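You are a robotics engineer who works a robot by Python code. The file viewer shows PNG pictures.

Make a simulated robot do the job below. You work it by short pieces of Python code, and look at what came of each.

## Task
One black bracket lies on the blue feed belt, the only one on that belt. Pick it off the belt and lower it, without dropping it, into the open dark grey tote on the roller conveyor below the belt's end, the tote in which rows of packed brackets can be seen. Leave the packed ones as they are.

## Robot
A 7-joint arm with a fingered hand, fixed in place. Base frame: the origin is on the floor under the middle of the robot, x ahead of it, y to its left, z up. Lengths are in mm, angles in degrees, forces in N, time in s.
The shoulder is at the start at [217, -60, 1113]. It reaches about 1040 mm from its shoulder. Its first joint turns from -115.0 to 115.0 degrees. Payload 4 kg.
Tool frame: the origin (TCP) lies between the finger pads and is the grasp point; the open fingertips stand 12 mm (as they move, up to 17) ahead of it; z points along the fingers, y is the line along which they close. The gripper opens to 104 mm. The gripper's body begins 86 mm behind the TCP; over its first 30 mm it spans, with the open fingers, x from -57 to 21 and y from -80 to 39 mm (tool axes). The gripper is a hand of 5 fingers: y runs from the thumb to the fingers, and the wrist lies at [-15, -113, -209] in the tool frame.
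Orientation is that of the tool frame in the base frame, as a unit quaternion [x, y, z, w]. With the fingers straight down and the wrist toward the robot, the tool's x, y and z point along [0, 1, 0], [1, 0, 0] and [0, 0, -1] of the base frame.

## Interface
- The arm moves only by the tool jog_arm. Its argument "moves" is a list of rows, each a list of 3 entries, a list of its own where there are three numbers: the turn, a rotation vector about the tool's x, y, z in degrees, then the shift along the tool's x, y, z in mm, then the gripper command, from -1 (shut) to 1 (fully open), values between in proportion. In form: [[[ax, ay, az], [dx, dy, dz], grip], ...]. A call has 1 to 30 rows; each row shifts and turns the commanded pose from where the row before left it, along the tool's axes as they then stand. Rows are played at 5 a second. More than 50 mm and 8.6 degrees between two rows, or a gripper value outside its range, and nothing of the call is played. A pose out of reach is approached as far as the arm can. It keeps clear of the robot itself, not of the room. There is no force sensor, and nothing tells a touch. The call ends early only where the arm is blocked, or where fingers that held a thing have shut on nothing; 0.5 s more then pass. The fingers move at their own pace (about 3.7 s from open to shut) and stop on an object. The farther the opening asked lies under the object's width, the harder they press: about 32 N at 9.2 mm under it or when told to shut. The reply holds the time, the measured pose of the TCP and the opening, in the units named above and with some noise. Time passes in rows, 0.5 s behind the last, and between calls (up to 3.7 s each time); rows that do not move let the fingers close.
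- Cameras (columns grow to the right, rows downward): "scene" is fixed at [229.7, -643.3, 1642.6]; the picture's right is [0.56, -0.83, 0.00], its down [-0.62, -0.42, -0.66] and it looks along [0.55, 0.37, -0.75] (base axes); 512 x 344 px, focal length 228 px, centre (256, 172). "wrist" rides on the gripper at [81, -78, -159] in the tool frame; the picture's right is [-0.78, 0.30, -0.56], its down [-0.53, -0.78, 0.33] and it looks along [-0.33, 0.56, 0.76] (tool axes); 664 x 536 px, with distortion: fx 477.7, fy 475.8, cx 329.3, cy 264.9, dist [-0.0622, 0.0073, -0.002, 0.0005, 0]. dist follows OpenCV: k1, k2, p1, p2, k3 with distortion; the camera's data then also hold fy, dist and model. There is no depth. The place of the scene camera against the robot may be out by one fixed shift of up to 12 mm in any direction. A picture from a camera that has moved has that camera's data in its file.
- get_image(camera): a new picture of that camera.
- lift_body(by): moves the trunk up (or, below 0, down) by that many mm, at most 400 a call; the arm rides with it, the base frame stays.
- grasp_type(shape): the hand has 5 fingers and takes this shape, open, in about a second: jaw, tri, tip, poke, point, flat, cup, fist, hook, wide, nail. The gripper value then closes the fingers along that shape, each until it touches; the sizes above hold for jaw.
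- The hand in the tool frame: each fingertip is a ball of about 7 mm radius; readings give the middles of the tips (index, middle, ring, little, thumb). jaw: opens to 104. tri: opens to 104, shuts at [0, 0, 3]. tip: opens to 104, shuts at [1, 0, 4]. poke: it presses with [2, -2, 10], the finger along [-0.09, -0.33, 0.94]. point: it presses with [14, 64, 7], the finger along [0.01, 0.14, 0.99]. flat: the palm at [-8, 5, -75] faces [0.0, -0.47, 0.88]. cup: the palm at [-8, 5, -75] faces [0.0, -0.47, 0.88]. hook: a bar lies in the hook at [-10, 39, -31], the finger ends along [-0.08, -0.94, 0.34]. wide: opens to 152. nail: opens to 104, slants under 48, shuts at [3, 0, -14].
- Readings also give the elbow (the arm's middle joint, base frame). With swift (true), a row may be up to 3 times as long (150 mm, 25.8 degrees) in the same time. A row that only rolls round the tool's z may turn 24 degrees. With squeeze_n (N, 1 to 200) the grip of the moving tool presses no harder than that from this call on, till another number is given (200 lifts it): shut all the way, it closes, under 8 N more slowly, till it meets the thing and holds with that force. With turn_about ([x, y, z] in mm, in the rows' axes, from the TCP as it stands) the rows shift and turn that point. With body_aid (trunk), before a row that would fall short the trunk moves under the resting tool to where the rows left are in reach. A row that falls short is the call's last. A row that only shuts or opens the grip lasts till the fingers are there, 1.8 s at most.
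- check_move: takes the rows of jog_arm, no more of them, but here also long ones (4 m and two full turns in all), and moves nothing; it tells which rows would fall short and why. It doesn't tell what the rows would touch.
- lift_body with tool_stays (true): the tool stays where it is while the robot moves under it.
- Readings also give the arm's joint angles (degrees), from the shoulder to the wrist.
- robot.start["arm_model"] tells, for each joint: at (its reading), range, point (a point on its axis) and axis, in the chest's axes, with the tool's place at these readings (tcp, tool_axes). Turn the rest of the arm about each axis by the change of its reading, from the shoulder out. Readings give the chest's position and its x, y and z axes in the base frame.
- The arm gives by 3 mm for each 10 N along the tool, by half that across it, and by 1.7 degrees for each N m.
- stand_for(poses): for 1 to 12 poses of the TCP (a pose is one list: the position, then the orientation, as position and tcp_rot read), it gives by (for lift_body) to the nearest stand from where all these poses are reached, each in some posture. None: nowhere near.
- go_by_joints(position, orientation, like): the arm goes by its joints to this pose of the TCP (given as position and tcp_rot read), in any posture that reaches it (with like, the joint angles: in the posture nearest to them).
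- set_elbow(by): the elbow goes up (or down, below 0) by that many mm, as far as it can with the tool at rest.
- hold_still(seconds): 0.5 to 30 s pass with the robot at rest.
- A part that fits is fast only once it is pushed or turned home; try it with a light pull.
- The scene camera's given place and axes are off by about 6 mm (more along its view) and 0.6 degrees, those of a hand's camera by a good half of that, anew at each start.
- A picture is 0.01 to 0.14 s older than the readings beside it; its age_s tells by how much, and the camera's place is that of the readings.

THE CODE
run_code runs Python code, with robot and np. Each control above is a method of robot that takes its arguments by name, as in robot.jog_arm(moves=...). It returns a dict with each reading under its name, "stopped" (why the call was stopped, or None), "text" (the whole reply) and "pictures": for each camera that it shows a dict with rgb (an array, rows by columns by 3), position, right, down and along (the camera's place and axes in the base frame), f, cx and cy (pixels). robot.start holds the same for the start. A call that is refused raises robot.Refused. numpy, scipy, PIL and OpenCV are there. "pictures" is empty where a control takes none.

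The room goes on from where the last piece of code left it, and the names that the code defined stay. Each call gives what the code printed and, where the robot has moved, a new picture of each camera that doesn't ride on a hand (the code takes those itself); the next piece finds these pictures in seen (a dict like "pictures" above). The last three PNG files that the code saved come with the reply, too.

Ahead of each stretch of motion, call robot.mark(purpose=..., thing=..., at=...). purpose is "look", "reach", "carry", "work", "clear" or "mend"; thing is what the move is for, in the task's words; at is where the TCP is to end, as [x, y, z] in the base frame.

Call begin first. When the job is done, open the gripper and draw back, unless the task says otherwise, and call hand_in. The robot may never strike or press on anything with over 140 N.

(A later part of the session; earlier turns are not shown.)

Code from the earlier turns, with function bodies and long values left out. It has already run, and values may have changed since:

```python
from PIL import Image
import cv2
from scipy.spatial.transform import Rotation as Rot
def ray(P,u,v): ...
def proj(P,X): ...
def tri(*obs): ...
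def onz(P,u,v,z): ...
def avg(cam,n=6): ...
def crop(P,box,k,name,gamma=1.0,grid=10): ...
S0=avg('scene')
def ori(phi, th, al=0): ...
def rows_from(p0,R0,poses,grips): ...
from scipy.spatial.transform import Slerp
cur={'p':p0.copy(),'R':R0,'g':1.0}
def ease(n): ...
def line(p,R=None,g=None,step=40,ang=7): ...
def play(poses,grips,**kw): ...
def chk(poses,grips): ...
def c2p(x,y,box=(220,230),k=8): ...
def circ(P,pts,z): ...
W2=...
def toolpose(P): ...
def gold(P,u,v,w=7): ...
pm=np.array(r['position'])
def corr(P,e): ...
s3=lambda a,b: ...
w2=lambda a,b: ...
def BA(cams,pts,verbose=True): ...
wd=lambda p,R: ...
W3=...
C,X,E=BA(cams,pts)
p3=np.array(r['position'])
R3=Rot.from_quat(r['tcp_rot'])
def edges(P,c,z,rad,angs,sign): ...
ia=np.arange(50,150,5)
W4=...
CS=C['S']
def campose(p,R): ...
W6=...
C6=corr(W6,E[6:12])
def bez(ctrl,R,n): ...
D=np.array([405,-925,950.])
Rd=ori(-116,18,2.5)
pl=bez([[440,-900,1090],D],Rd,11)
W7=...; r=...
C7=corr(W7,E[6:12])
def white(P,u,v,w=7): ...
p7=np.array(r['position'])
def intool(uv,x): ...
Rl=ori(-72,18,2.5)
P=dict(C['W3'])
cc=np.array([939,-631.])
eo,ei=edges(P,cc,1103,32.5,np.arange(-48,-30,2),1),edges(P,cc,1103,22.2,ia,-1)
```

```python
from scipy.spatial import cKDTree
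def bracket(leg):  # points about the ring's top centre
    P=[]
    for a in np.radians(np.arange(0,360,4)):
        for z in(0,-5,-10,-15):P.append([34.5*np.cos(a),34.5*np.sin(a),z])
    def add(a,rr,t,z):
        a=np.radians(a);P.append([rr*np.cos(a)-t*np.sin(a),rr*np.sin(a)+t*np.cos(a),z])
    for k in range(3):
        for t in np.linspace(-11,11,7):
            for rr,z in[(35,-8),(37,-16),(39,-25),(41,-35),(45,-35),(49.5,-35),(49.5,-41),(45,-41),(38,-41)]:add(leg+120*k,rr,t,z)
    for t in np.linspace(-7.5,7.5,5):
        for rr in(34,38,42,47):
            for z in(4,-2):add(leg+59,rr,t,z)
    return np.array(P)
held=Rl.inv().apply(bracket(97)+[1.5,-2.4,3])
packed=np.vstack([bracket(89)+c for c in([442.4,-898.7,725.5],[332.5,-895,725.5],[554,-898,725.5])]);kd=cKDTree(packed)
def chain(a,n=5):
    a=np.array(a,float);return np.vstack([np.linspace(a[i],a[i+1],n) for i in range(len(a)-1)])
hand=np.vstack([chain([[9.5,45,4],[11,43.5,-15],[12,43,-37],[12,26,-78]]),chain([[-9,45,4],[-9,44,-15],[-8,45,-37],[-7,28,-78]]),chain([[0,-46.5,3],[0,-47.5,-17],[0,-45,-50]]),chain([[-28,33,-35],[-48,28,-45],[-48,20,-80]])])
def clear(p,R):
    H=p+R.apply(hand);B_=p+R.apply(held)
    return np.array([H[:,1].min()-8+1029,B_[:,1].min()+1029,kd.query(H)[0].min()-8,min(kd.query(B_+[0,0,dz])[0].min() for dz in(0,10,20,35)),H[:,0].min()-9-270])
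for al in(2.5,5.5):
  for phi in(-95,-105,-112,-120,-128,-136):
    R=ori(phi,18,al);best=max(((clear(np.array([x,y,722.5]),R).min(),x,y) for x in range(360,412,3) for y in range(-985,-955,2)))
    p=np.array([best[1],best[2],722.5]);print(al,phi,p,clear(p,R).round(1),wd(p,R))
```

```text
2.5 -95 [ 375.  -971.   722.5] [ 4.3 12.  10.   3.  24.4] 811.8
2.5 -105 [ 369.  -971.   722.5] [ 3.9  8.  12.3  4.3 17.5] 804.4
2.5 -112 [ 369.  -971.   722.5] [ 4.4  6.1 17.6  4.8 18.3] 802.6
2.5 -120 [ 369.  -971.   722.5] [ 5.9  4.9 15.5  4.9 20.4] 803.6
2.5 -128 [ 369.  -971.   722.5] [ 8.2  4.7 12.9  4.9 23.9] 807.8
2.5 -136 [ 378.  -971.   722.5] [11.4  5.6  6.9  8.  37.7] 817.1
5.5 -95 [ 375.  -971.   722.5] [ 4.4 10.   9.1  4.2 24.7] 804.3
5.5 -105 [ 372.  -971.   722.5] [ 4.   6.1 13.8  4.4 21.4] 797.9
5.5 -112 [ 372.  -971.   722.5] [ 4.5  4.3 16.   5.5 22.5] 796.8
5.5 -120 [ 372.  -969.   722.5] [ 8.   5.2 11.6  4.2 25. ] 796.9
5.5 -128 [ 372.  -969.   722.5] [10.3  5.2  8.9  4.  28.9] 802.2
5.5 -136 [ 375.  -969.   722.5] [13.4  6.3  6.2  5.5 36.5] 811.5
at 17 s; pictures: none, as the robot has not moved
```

```python
def tcp_est(P):
    Rr=toolpose(P)[1];return P['position']-Rr.apply([81,-78,-159])+[1.3,.5,1.],Rr
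cur['p']=tcp_est(W7)[0];print(cur['p'])
Rp=ori(-114,19.2,4.4);Pp=np.array([371,-970.5,722.5]);print(clear(Pp,Rp).round(1),wd(Pp,Rp))
F=np.array([372,-967,790.])
pl=bez([[378,-958,880],F],Rp,7);print([wd(*q) for q in pl[0]])
ok=chk(pl[0]+[(Pp+[0,0,dz],Rp) for dz in(45,25,10,0,-3)],[-1]*12)
if ok:
    r=play(*pl);W8=avg('wrist',4);crop(W8,(0,0,664,536),2,'w.png',.6,40);print(tcp_est(W8)[0])
```

```text
[ 403.45773971 -923.29490704  952.7087349 ]
[ 5.3  4.8 15.8  4.6 20.3] 796.8
[741.8, 747.9, 755.0, 762.3, 769.1, 774.8, 778.7]
12 every row is in reach
fingertips at the last pose, as now bent (base frame): [[365.0, -1009.0, 721.0], [350.0, -1000.0, 714.0], [333.0, -944.0, 772.0], [322.0, -937.0, 773.0], [389.0, -933.0, 712.0]]
time: 19.0
position: [373.1, -966.3, 788.0]
tcp_rot: [0.965, -0.199, 0.154, 0.072]
width: 62.6
shape: tri
fingertips: [[9.8, 39.4, 3.7], [-9.3, 35.8, 3.6], [-24.6, -4.8, -66.2], [-36.9, -6.4, -70.3], [-0.2, -40.7, 3.0]]
joint angles: [70.8, 83.6, -28.8, 40.9, 32.0, 15.7, 28.9]
elbow: [341.8, -466.0, 1126.5]
joints allow a turn about the tool's z of: [20.0, -60.0]
trunk travel left (down, up): [-648.0, 262.0]
chest position: [218.5, -1.9, 1112.8]
chest axes: [[1.0, 0.0, -0.0007], [0.0, 1.0, 0.0017], [0.0007, -0.0017, 1.0]]
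err [ 1.1  0.7 -2. ] [-0.    0.13 -0.06] None
[ 373.34822337 -965.65249004  787.12306758]
at 19 s; pictures: scene, w.png
```

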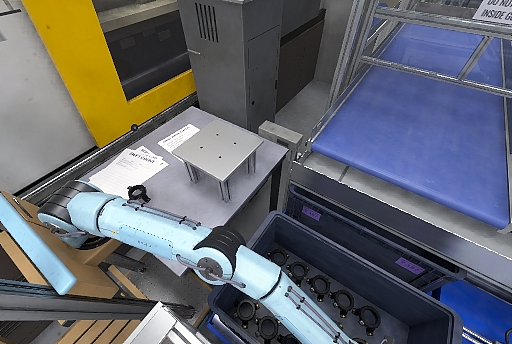

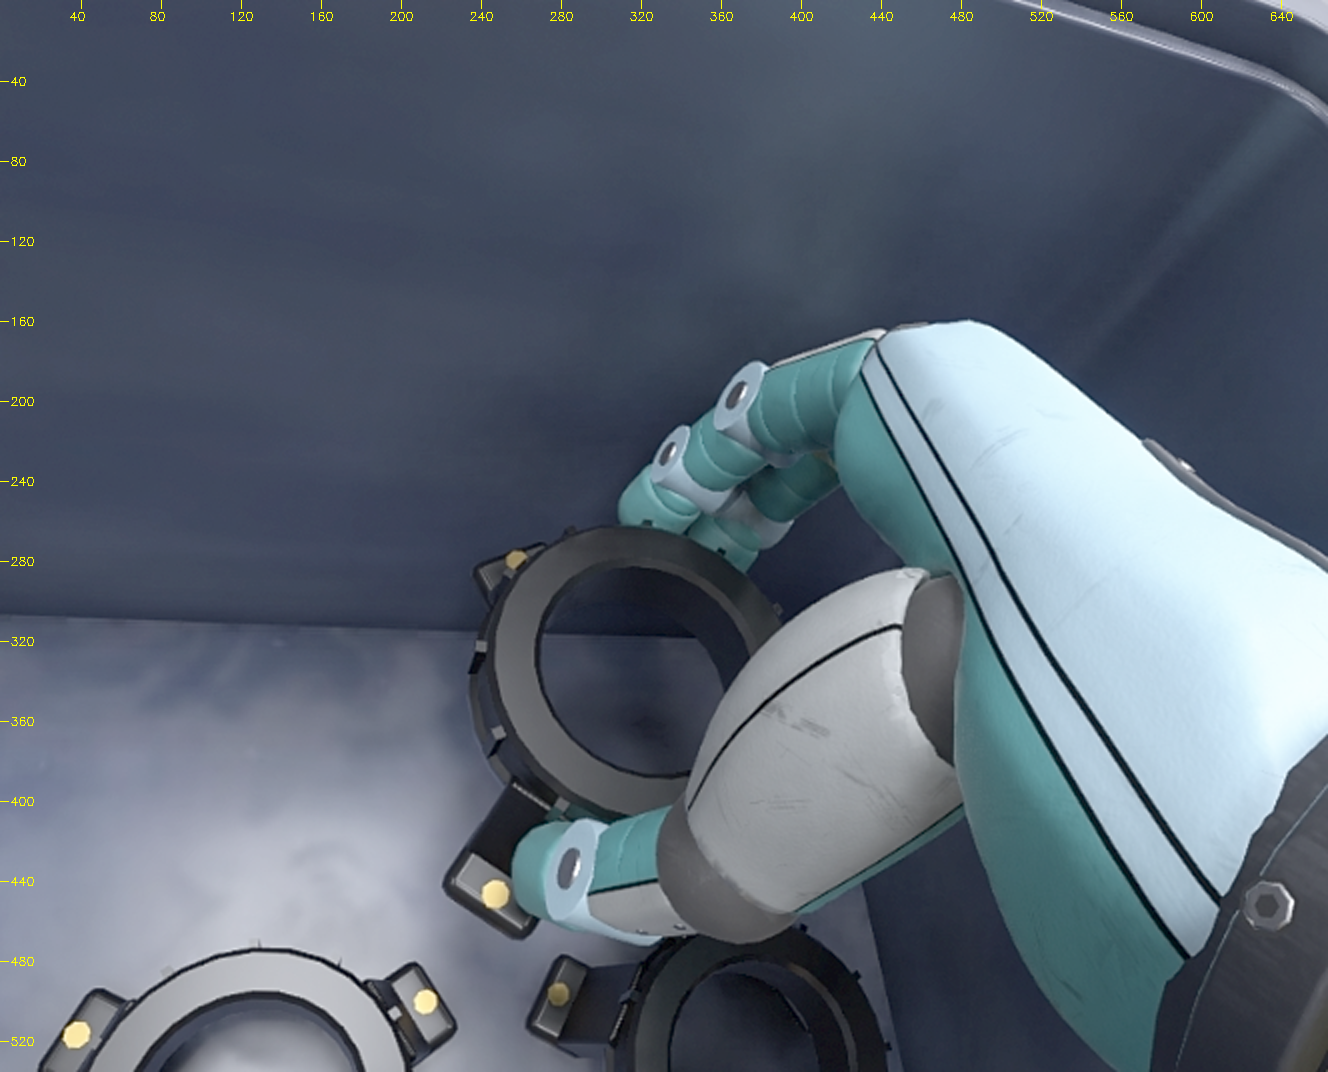

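```python
C8=corr(W8,E[6:12])
a8,b8,c8=gold(W8,38,517,9),gold(W8,213,501,9),gold(W8,279,497,8)
print(tri((C7,*gold(W7,133,469)),(C8,*a8)),tri((C7,*gold(W7,231,458,5)),(C8,*b8)),tri((C6,*gold(W6,445,441,5)),(C8,*c8)))
for z in(688,691,694):
    A_,B_=onz(C8,*a8,z),onz(C8,*b8,z)
    print(z,A_,B_,onz(C8,*c8,z),'span',np.linalg.norm(A_-B_).round(2),np.linalg.norm(onz(C7,*gold(W7,133,469),z)-onz(C7,*gold(W7,231,458,5),z)).round(2),'wall',[onz(C8,*w2(*p),z-7) for p in[(20,615),(440,631),(660,636),(890,1010)]])
    print('  ',circ(C8,[w2(*p) for p in[(92,1066),(150,997),(265,948),(350,975),(408,1060)]],z+34),circ(C8,[w2(*p) for p in[(636,1060),(645,990),(690,937),(800,932),(855,985),(885,1060)]],z+34))
for z in(752,755,758,761):
    A_,B_=onz(C8,*gold(W8,247,447,9),z-1.6),onz(C8,*gold(W8,258,280),z+1.6);print('held',z,A_,B_,np.linalg.norm(A_-B_).round(2))
p8,R8=tcp_est(W8)
im=cv2.resize((255*(W8['rgb']/255.)**.6).astype(np.uint8),None,fx=2,fy=2,interpolation=cv2.INTER_CUBIC)
for Xs,col in((p8+R8.apply(held),(255,0,0)),(packed,(255,255,0)),(Pp+Rp.apply(held),(0,255,0))):
    for uv in proj(C8,Xs):
        if abs(uv).max()<2000:cv2.circle(im,tuple((uv*2+.5).round().astype(int).tolist()),1,col,-1)
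Image.fromarray(im[450:,:950]).resize((1425,933)).save('a.png')
```

```text
(array([ 482.4, -919.1,  696. ]), [0.4, 0.4]) (array([ 406.5, -920. ,  704.7]), [0.6, 0.6]) (array([ 370.8, -920.6,  691.8]), [1.5, 1.5])
688 [ 484.1 -920.4  688. ] [ 405.2 -922.5  688. ] [ 371.1 -922.1  688. ] span 78.93 78.83 wall [array([  517.7, -1031.4,   681. ]), array([  399.7, -1031. ,   681. ]), array([  326.4, -1031.5,   681. ]), array([ 270.9, -908.9,  681. ])]
   (array([ 443.5, -899. ]), np.float64(32.1), np.float64(0.26)) (array([ 331.2, -899.3]), np.float64(31.6), np.float64(0.42))
691 [ 483.5 -920.   691. ] [ 405.5 -922.1  691. ] [ 371.8 -921.7  691. ] span 78.03 78.23 wall [array([  516.8, -1029.9,   684. ]), array([  400. , -1029.4,   684. ]), array([  327.6, -1029.9,   684. ]), array([ 272.7, -908.7,  684. ])]
   (array([ 443.3, -899. ]), np.float64(31.7), np.float64(0.28)) (array([ 332.5, -899.2]), np.float64(31.2), np.float64(0.46))
694 [ 482.9 -919.7  694. ] [ 405.8 -921.8  694. ] [ 372.4 -921.4  694. ] span 77.13 77.73 wall [array([  515.8, -1028.3,   687. ]), array([  400.4, -1027.9,   687. ]), array([  328.7, -1028.4,   687. ]), array([ 274.4, -908.5,  687. ])]
   (array([ 443.2, -898.8]), np.float64(31.3), np.float64(0.24)) (array([ 333.8, -899.1]), np.float64(30.8), np.float64(0.44))
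held 752 [ 397.2 -934.6  750.4] [  389.7 -1014.5   753.6] 80.32
held 755 [ 397.7 -934.   753.4] [  390.3 -1012.6   756.6] 79.01
held 758 [ 398.2 -933.3  756.4] [  390.9 -1010.8   759.6] 77.91
held 761 [ 398.7 -932.7  759.4] [  391.6 -1008.9   762.6] 76.6
at 19 s; pictures: a.png
```

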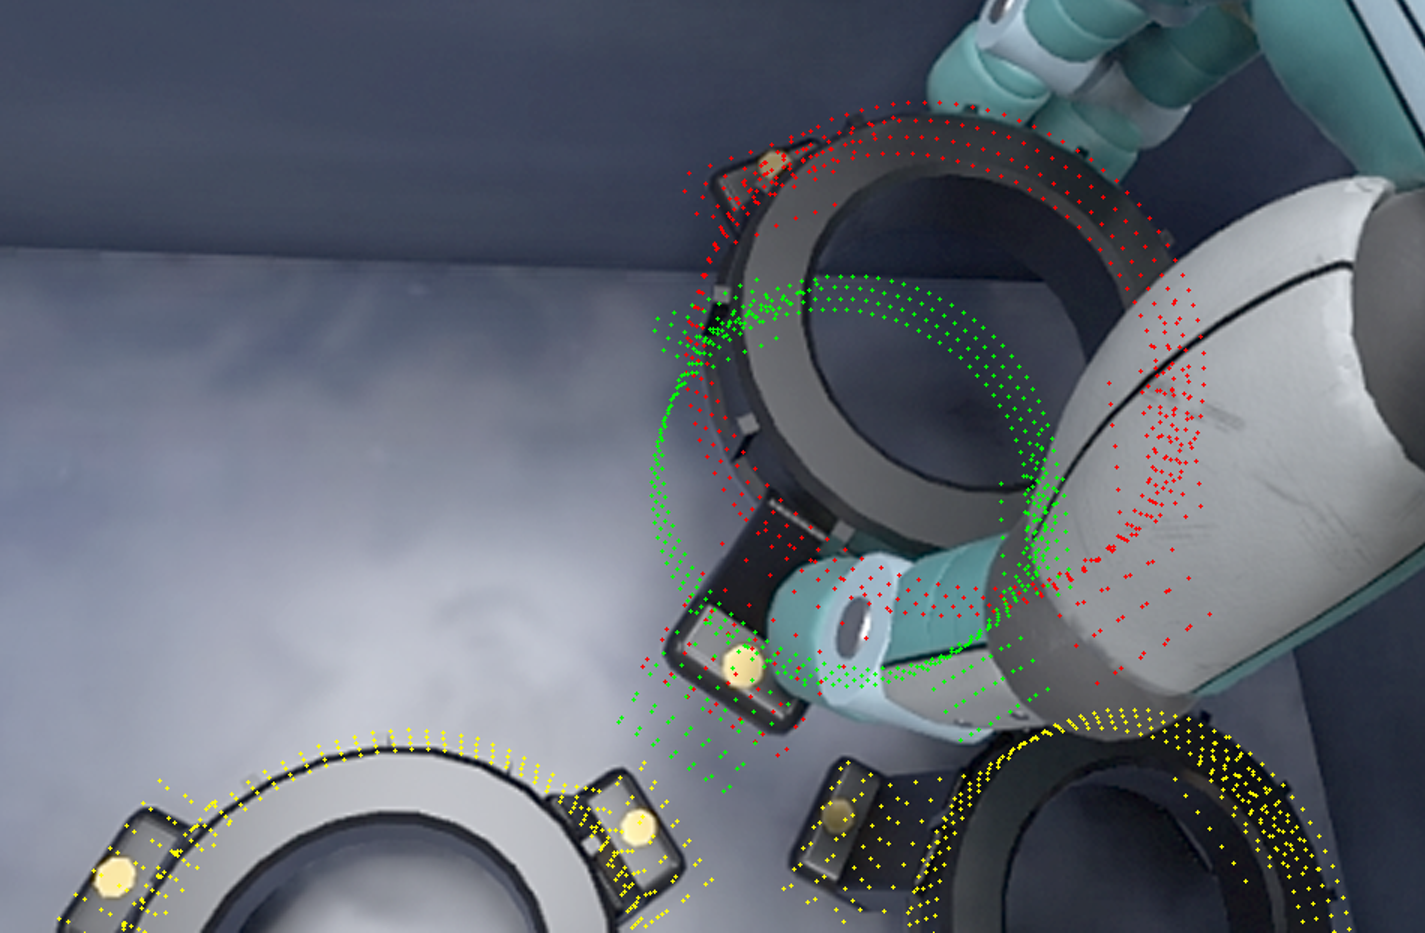

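```python
def bracket(leg):
    P=[]
    for a in np.radians(np.arange(0,360,3)):
        for z in(0,-5,-10,-15):P.append([33.8*np.cos(a),33.8*np.sin(a),z])
    def add(a,rr,t,z):
        a=np.radians(a);P.append([rr*np.cos(a)-t*np.sin(a),rr*np.sin(a)+t*np.cos(a),z])
    for k in range(3):
        for t in np.linspace(-10,10,9):
            for rr,z in[(35,-8),(37,-16),(39,-25),(41,-35),(45,-35),(48.5,-35),(48.5,-41),(45,-41),(38,-41)]:add(leg+120*k,rr,t,z)
    for t in np.linspace(-7.5,7.5,5):
        for rr in(34,38,42,46):
            for z in(4,-2):add(leg+59,rr,t,z)
    return np.array(P)
held=Rl.inv().apply(bracket(96.5)+[1.0,-2.2,3])
packed=np.vstack([bracket(90)+c for c in([443.5,-899,725.],[332.5,-899,725.])]);kd=cKDTree(packed)
for phi in(-110,-114,-118,-122):
    R=ori(phi,19.2,4.4);best=max(((clear(np.array([x,y,721.]),R).min(),x,y) for x in range(368,392,1) for y in range(-976,-966,1)))
    p=np.array([best[1],best[2],721.]);print(phi,p,clear(p,R).round(1),wd(p,R))
```

```text
-110 [ 374. -970.  721.] [ 5.3  7.9 15.4  4.3 22.4] 797.5
-114 [ 375. -971.  721.] [ 4.8  6.  13.2  5.1 24.3] 798.4
-118 [ 376. -971.  721.] [ 5.5  5.4 10.7  4.8 26.5] 799.1
-122 [ 375. -971.  721.] [ 6.5  5.  10.   5.  27.1] 800.4
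at 19 s; pictures: none, as the robot has not moved
```

```python
cur['p']=p8.copy()
Pp=np.array([375,-971,721.])
pl=([(Pp+d,Rp) for d in([-.5,2,54],[0,0,38],[0,0,23],[0,0,12],[0,0,5],[0,0,1.5],[0,0,0])],[-1]*7)
if chk(*pl):
    robot.mark(purpose='carry',thing='black bracket, into the dark grey tote',at=Pp.tolist())
    r=play(*pl);W9=avg('wrist',4);crop(W9,(0,200,500,536),3,'w.png',.55,40);print(tcp_est(W9)[0])
    print('shift px',np.subtract(gold(W9,247,447,10),gold(W8,247,447,10)).round(2),np.subtract(gold(W9,258,280),gold(W8,258,280)).round(2))
```

```text
7 every row is in reach
fingertips at the last pose, as now bent (base frame): [[367.0, -1011.0, 725.0], [353.0, -1002.0, 719.0], [336.0, -946.0, 776.0], [325.0, -938.0, 777.0], [392.0, -935.0, 717.0]]
time: 20.8
position: [376.4, -973.9, 723.5]
tcp_rot: [0.965, -0.199, 0.154, 0.072]
width: 62.6
shape: tri
fingertips: [[9.8, 39.4, 3.7], [-9.3, 35.8, 3.6], [-24.6, -4.8, -66.2], [-36.9, -6.4, -70.3], [-0.2, -40.7, 3.0]]
joint angles: [73.4, 96.2, -36.0, 22.9, 30.9, 20.8, 38.9]
elbow: [314.7, -470.2, 1035.2]
joints allow a turn about the tool's z of: [0.0, 0.0]
trunk travel left (down, up): [-648.0, 262.0]
chest position: [218.5, -1.9, 1112.8]
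chest axes: [[1.0, 0.0, -0.0006], [0.0, 1.0, 0.0016], [0.0006, -0.0016, 1.0]]
err [ 1.4 -2.9  2.5] [-0.    0.13 -0.06] None
[ 376.20564829 -972.58776818  724.42320742]
shift px [-0.16 -0.07] [ 0.   -0.18]
at 21 s; pictures: scene, w.png
```

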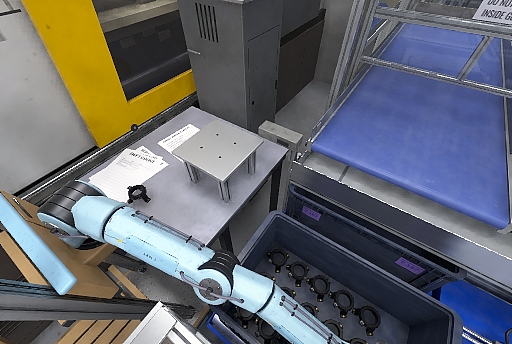

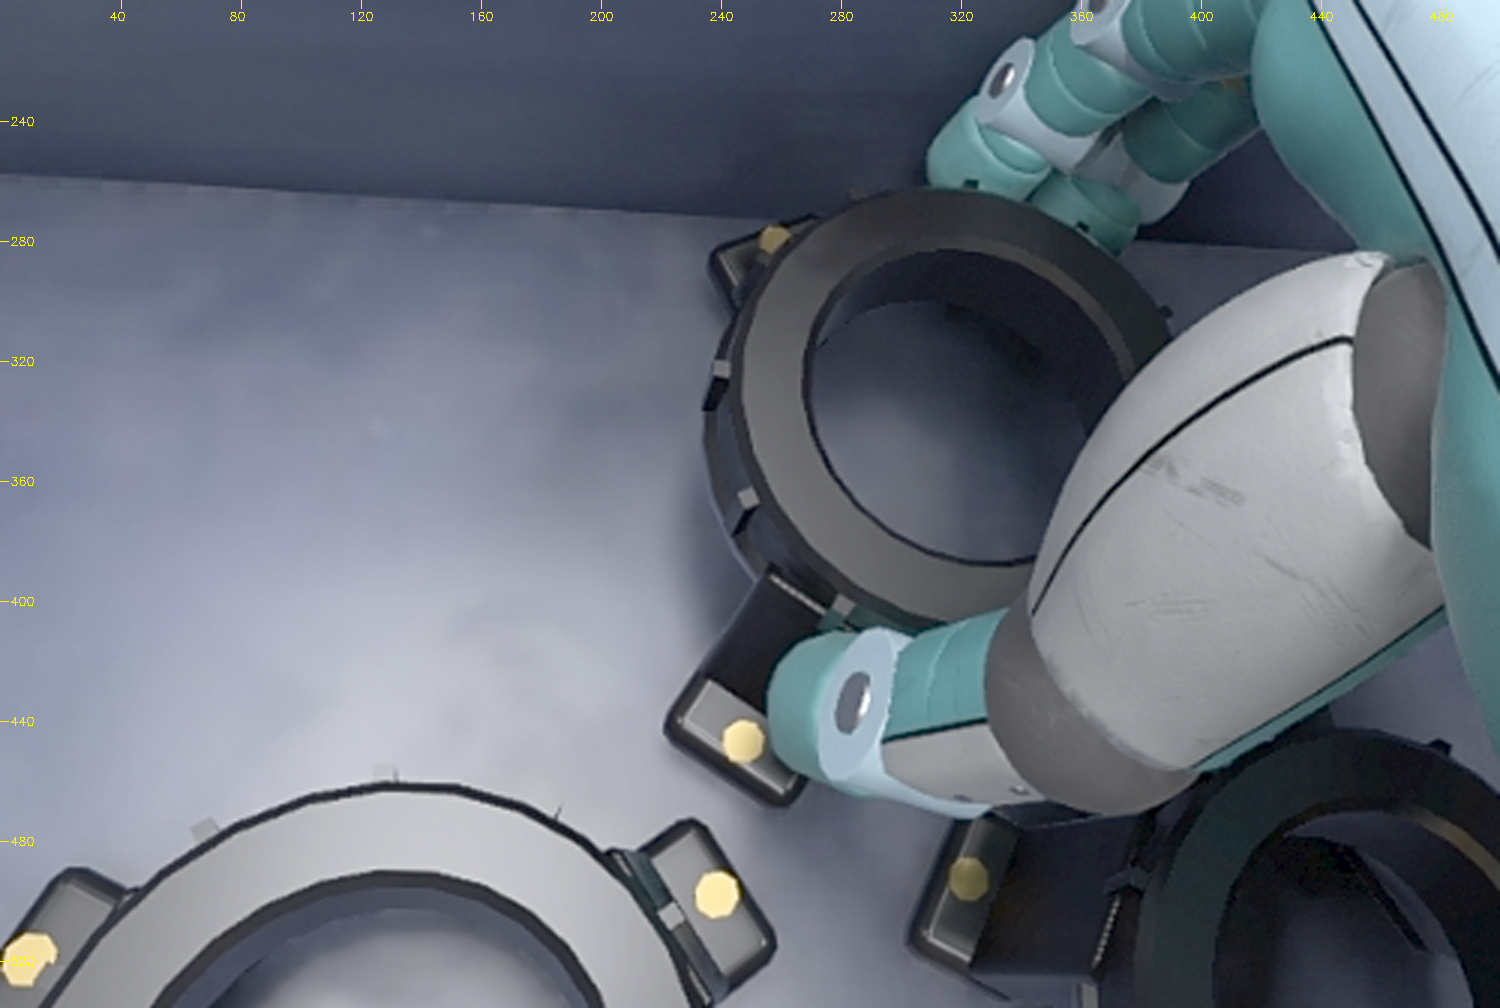

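```python
C9=corr(W9,E[6:12])
a9,b9,c9=gold(W9,10,519,10),gold(W9,238,497,10),gold(W9,322,492,10)
print(tri((C8,*a8),(C9,*a9)),tri((C8,*b8),(C9,*b9)),tri((C8,*c8),(C9,*c9)))
for z in(686,689,692,695):
    f=lambda Cc,a,b:np.linalg.norm(onz(Cc,*a,z)-onz(Cc,*b,z)).round(2)
    print(z,f(C8,a8,b8),f(C9,a9,b9),f(C8,a8,c8),f(C9,a9,c9),onz(C8,*b8,z),onz(C9,*b9,z),'wall',onz(C9,20,258,z-7),onz(C9,230,271.5,z-7))
for z in(689,692,695,698):
    A_,B_=onz(C9,*gold(W9,247,447,9),z-1.6),onz(C9,*gold(W9,258,280),z+1.6);print('held',z,A_,B_,np.linalg.norm(A_-B_).round(2))
```

```text
(array([ 486.4, -921.5,  676.3]), [0.2, 0.2]) (array([ 407.2, -919.8,  708.6]), [0.2, 0.2]) (array([ 373.3, -920.7,  697.9]), [0.2, 0.2])
686 79.53 80.22 113.91 114.41 [ 405.  -922.7  686. ] [ 403.8 -922.2  686. ] wall [  502.2 -1032.8   679. ] [  404.2 -1032.4   679. ]
689 78.63 79.03 112.61 112.81 [ 405.3 -922.4  689. ] [ 404.3 -921.9  689. ] wall [  501.3 -1030.9   682. ] [  404.7 -1030.5   682. ]
692 77.73 77.93 111.31 111.11 [ 405.6 -922.   692. ] [ 404.7 -921.5  692. ] wall [  500.3 -1029.    685. ] [  405.1 -1028.6   685. ]
695 76.83 76.62 110.01 109.41 [ 405.9 -921.6  695. ] [ 405.2 -921.1  695. ] wall [  499.4 -1027.    688. ] [  405.5 -1026.7   688. ]
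held 689 [ 400.  -941.6  687.4] [  392.5 -1021.6   690.6] 80.41
held 692 [ 400.5 -940.9  690.4] [  393.1 -1019.8   693.6] 79.31
held 695 [ 401.  -940.3  693.4] [  393.7 -1017.9   696.6] 78.01
held 698 [ 401.5 -939.6  696.4] [  394.4 -1016.1   699.6] 76.9
at 21 s; pictures: none, as the robot has not moved
```

```python
cur['p']=tcp_est(W9)[0]
Pq=cur['p']+[-.3,.6,-3.8]
pl=([((cur['p']*.35+Pq*.65),Rp),(Pq,Rp)],[-1]*2)
if chk(*pl):
    r=play(*pl);W10=avg('wrist',4);crop(W10,(0,200,500,536),3,'w.png',.55,40);print(tcp_est(W10)[0])
    print('shift px',np.subtract(gold(W10,247,447,10),gold(W9,247,447,10)).round(2),np.subtract(gold(W10,258,280),gold(W9,258,280)).round(2))
```

```text
2 every row is in reach
fingertips at the last pose, as now bent (base frame): [[367.0, -1011.0, 721.0], [353.0, -1001.0, 715.0], [336.0, -945.0, 773.0], [325.0, -938.0, 773.0], [392.0, -934.0, 713.0]]
time: 21.4
position: [375.9, -974.1, 722.8]
tcp_rot: [0.965, -0.2, 0.154, 0.071]
width: 63.0
shape: tri
fingertips: [[9.8, 39.4, 3.7], [-9.3, 35.8, 3.6], [-24.6, -4.8, -66.2], [-36.9, -6.4, -70.3], [-0.1, -41.4, 2.9]]
joint angles: [73.7, 96.4, -35.9, 22.4, 30.9, 21.1, 39.0]
elbow: [310.9, -467.3, 1031.9]
joints allow a turn about the tool's z of: [0.0, 0.0]
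trunk travel left (down, up): [-648.0, 262.0]
chest position: [218.4, -1.7, 1112.8]
chest axes: [[1.0, 0.0, -0.0006], [0.0, 1.0, 0.0014], [0.0006, -0.0014, 1.0]]
err [-0.  -2.1  2.2] [ 0.12  0.1  -0.16] None
[ 375.79460792 -974.18000572  722.81257327]
shift px [-1.2  -0.71] [-0.24 -0.45]
at 21 s; pictures: scene, w.png
```

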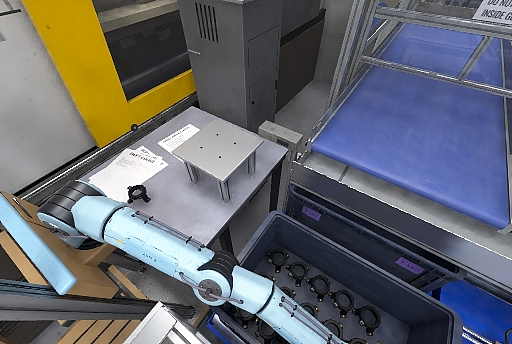

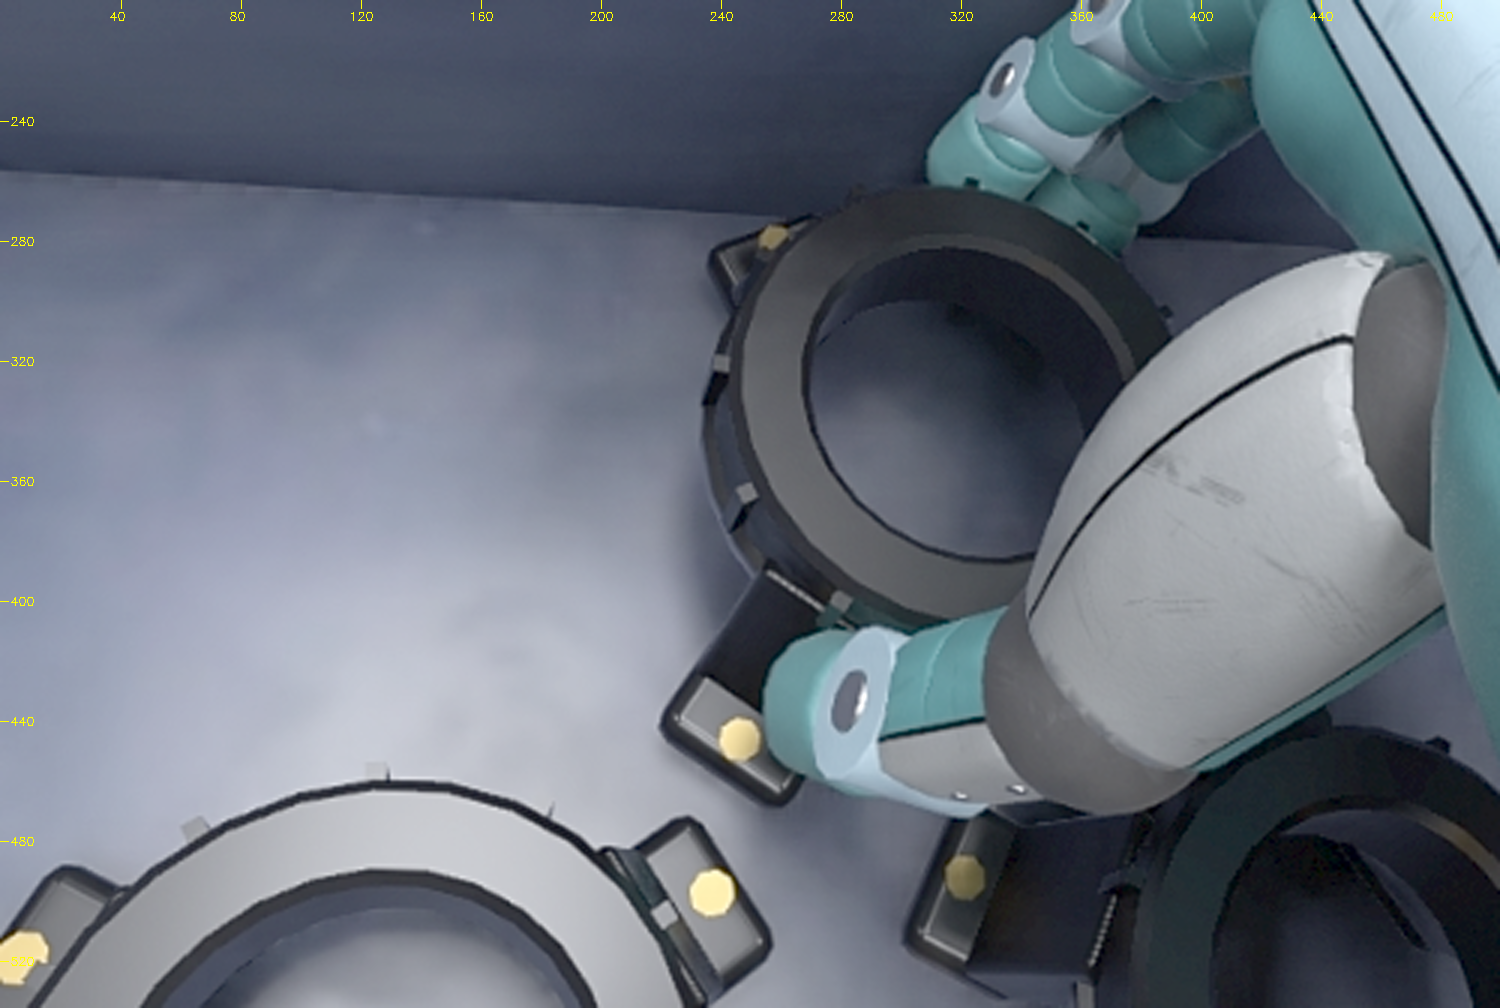

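```python
robot.mark(purpose='clear',thing='black bracket in the dark grey tote',at=[410,-900,1010])
pl=([(Pq,Rp),(Pq+[0,1.5,1],Rp)],[.42,.42])
r=play(*pl);W11=avg('wrist',3);crop(W11,(0,200,500,536),3,'w.png',.55,40);print(tcp_est(W11)[0])
```

```text
time: 23.3
position: [375.9, -970.6, 720.1]
tcp_rot: [0.965, -0.199, 0.153, 0.073]
width: 74.4
shape: tri
fingertips: [[9.1, 44.0, 4.2], [-9.8, 43.4, 3.5], [-24.9, -7.6, -56.3], [-36.7, -8.2, -61.7], [0.4, -46.3, 3.4]]
joint angles: [73.0, 95.5, -34.9, 25.2, 31.2, 19.2, 37.7]
elbow: [320.2, -467.2, 1040.2]
joints allow a turn about the tool's z of: [0.0, 0.0]
trunk travel left (down, up): [-648.0, 262.0]
chest position: [218.5, -1.9, 1112.8]
chest axes: [[1.0, 0.0, -0.0007], [0.0, 1.0, 0.0016], [0.0007, -0.0016, 1.0]]
err [-0.  -0.1 -1.5] [-0.09  0.26 -0.09] None
[ 376.36850607 -970.93500678  719.10761353]
at 23 s; pictures: scene, w.png
```

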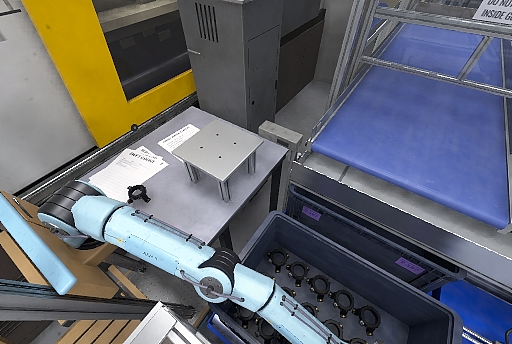

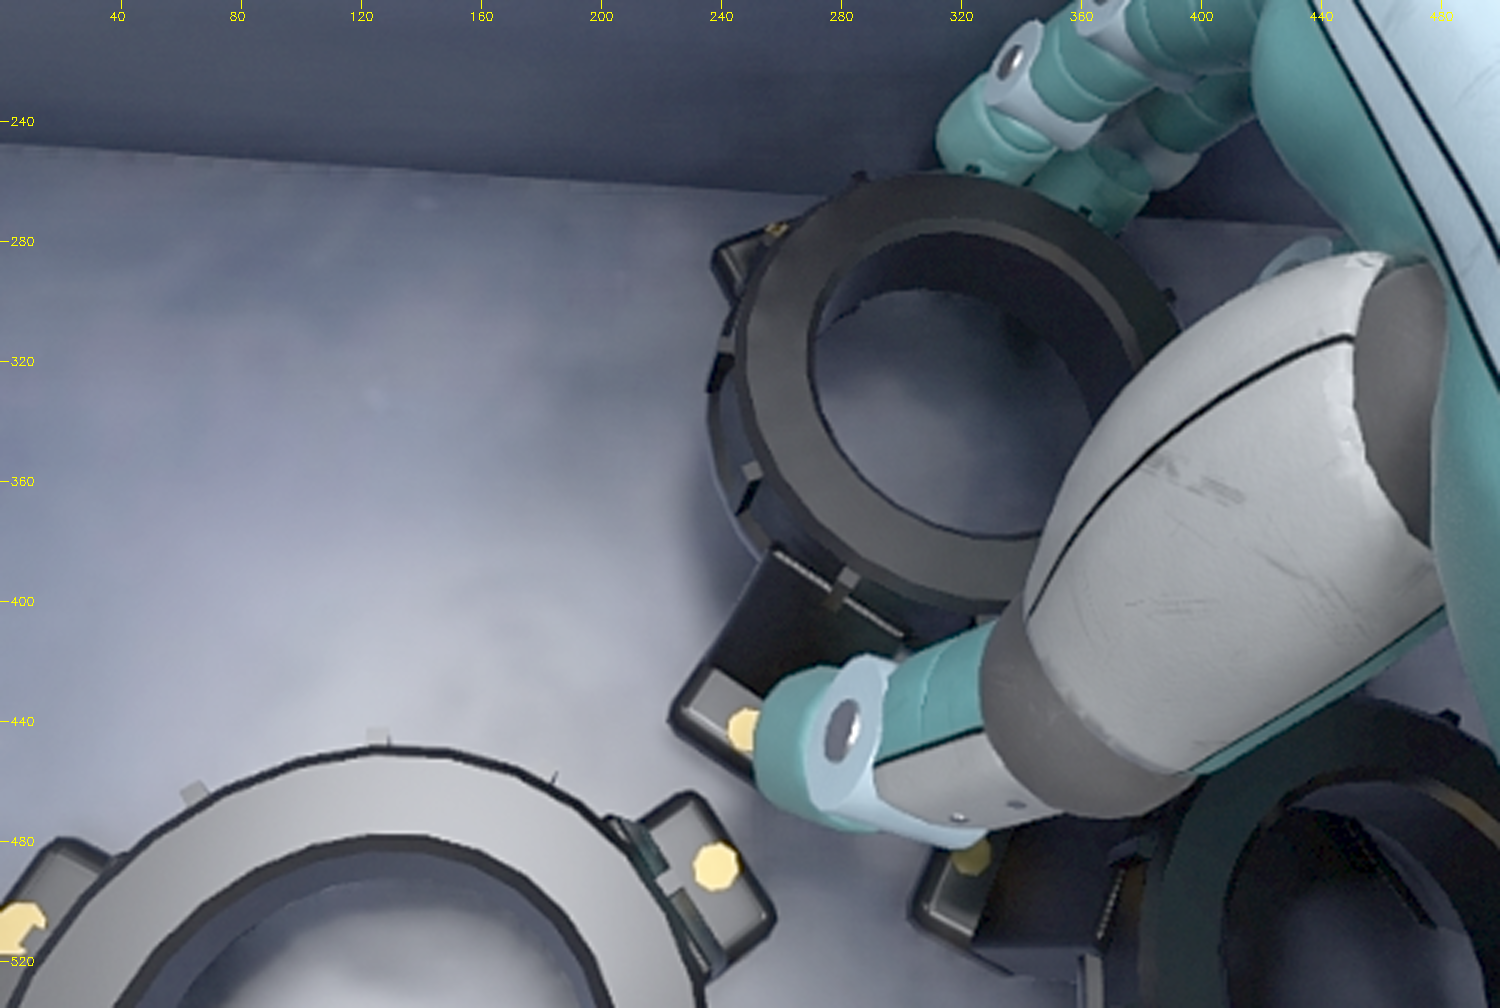

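```python
cur['p']=tcp_est(W11)[0];q=cur['p']
ps=[q+[-.5,-1.5,7],q+[-.5,-1.5,19],q+[0,0,36],q+[3,8,64],q+[9,22,102],q+[17,37,144],q+[27,52,187],q+[38,67,228],q+[49,81,264],q+[58,93,290],q+[63,100,303]]
gs=[.42,.42,.42,.42,.5,.62,.74,.86,.95,1,1]
pl=([(p,Rp) for p in ps],gs)
if chk(*pl):
    robot.mark(purpose='clear',thing='black bracket in the dark grey tote',at=ps[-1].round().tolist())
    r=play(*pl);W12=avg('wrist',3);crop(W12,(0,0,664,536),2,'w.png',.6,40)
    S12=avg('scene',3)
    Image.fromarray(np.vstack([S0['rgb'][110:],S12['rgb'][110:]])).resize((1280,1170),Image.LANCZOS).save('a.png')
    C12=corr(W12,E[6:12]);print(proj(C12,[[443.5,-899,725],[332.5,-899,725],[554,-898,725],[375,-975,725]])*2)
```

```text
11 every row is in reach
fingertips at the last pose, as now bent (base frame): [[428.0, -913.0, 1025.0], [412.0, -907.0, 1020.0], [403.0, -843.0, 1067.0], [391.0, -836.0, 1068.0], [456.0, -828.0, 1017.0]]
time: 26.0
position: [434.0, -868.4, 1023.1]
tcp_rot: [0.965, -0.199, 0.153, 0.072]
width: 101.8
shape: tri
fingertips: [[8.8, 58.9, 2.5], [-8.6, 59.2, 3.8], [-24.9, -7.6, -56.3], [-36.7, -8.2, -61.7], [0.2, -58.8, 2.2]]
joint angles: [55.0, 52.2, -33.9, 73.3, 28.1, 17.9, 29.3]
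elbow: [404.4, -365.2, 1348.0]
joints allow a turn about the tool's z of: [60.0, -120.0]
trunk travel left (down, up): [-648.0, 262.0]
chest position: [218.6, -1.6, 1112.7]
chest axes: [[1.0, -0.0001, -0.0008], [0.0001, 1.0, 0.0014], [0.0008, -0.0014, 1.0]]
err [-5.4  2.5  1. ] [ 0.02  0.24 -0.07] None
[[432.77030016 884.37687199]
 [658.05403519 872.83808631]
 [175.57509793 896.70853198]
 [563.71249648 730.96817322]]
at 26 s; pictures: scene, w.png, a.png
```

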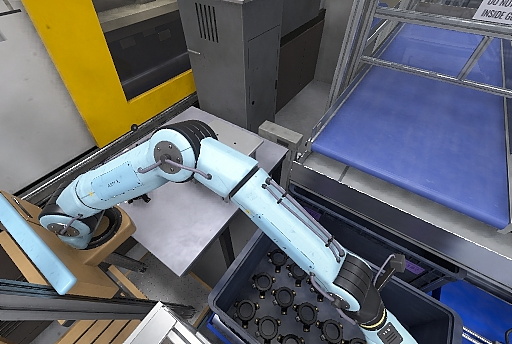

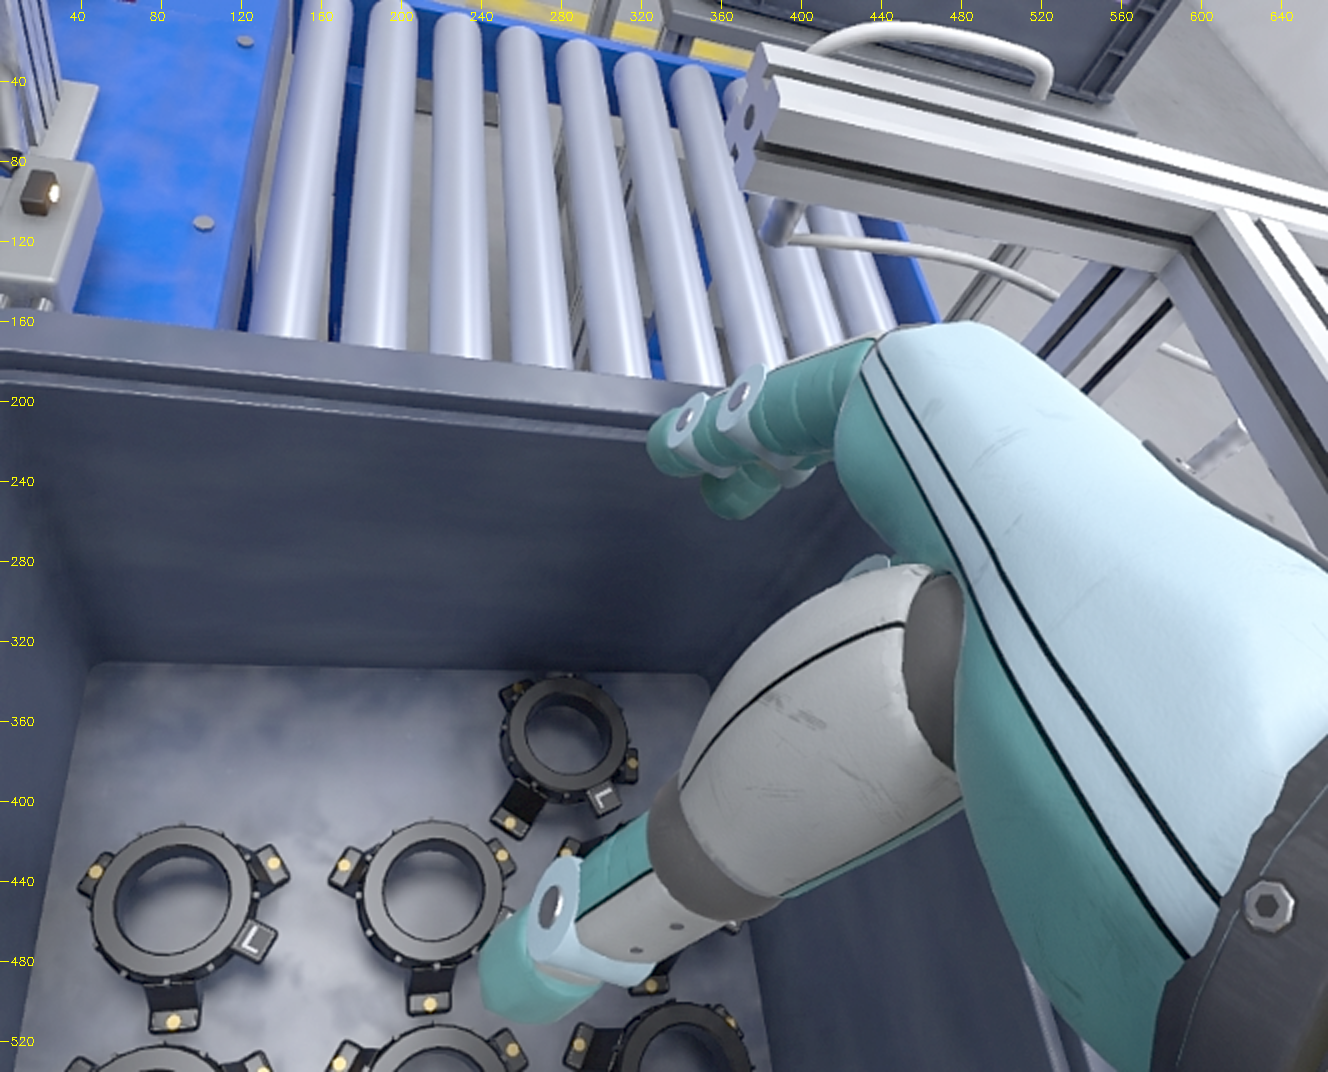

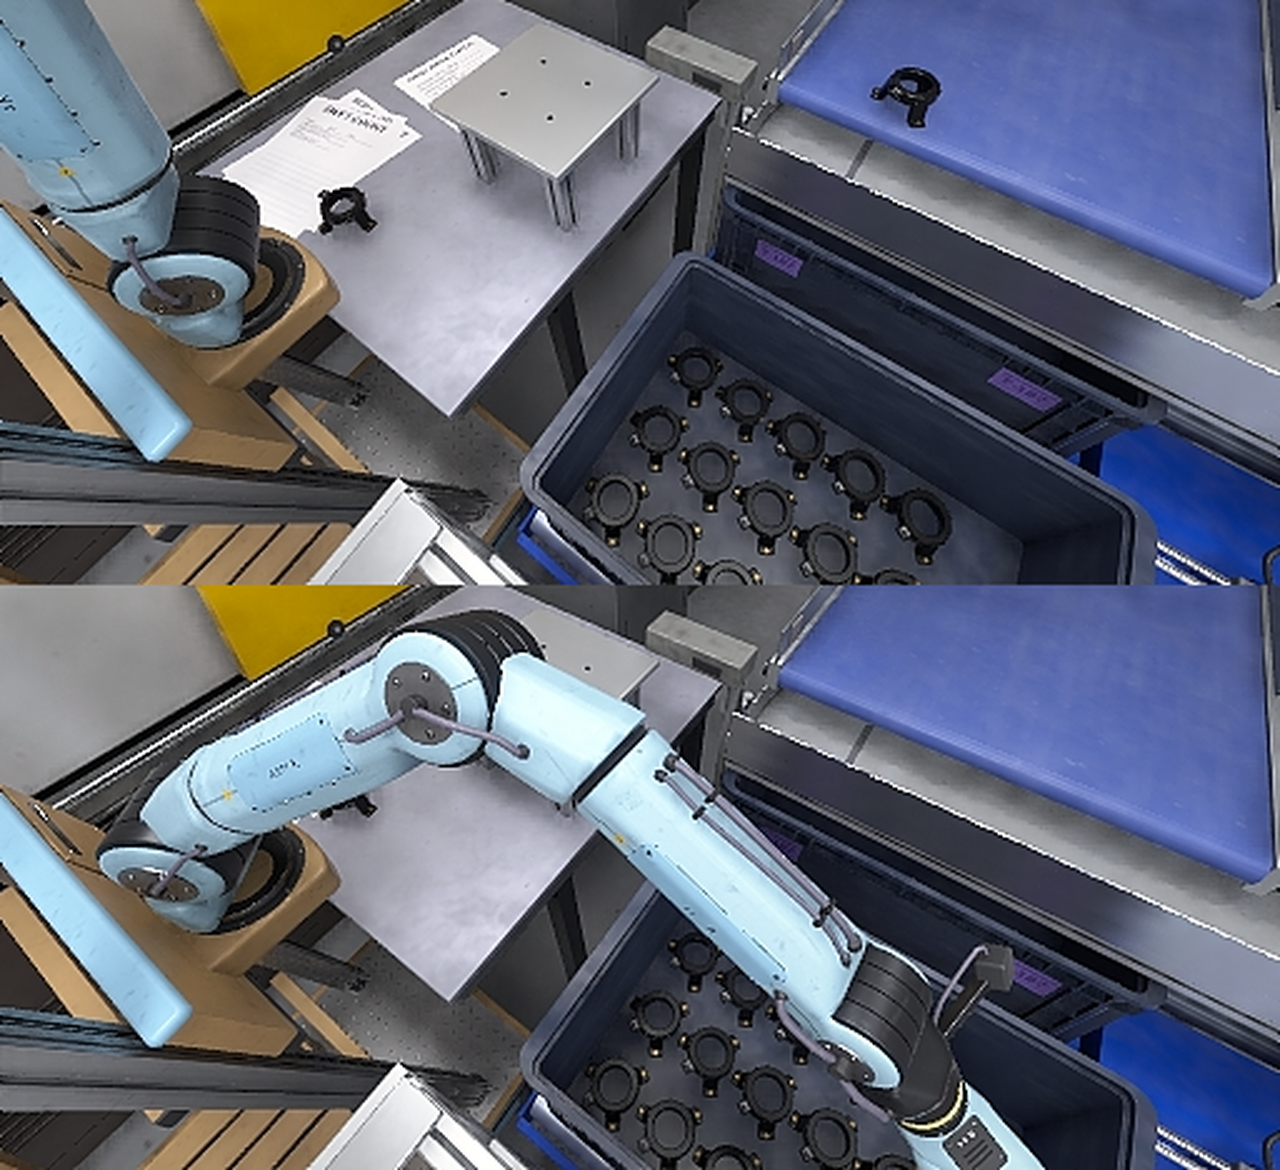

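Request:
hand_in()

```text
Handed in.
```

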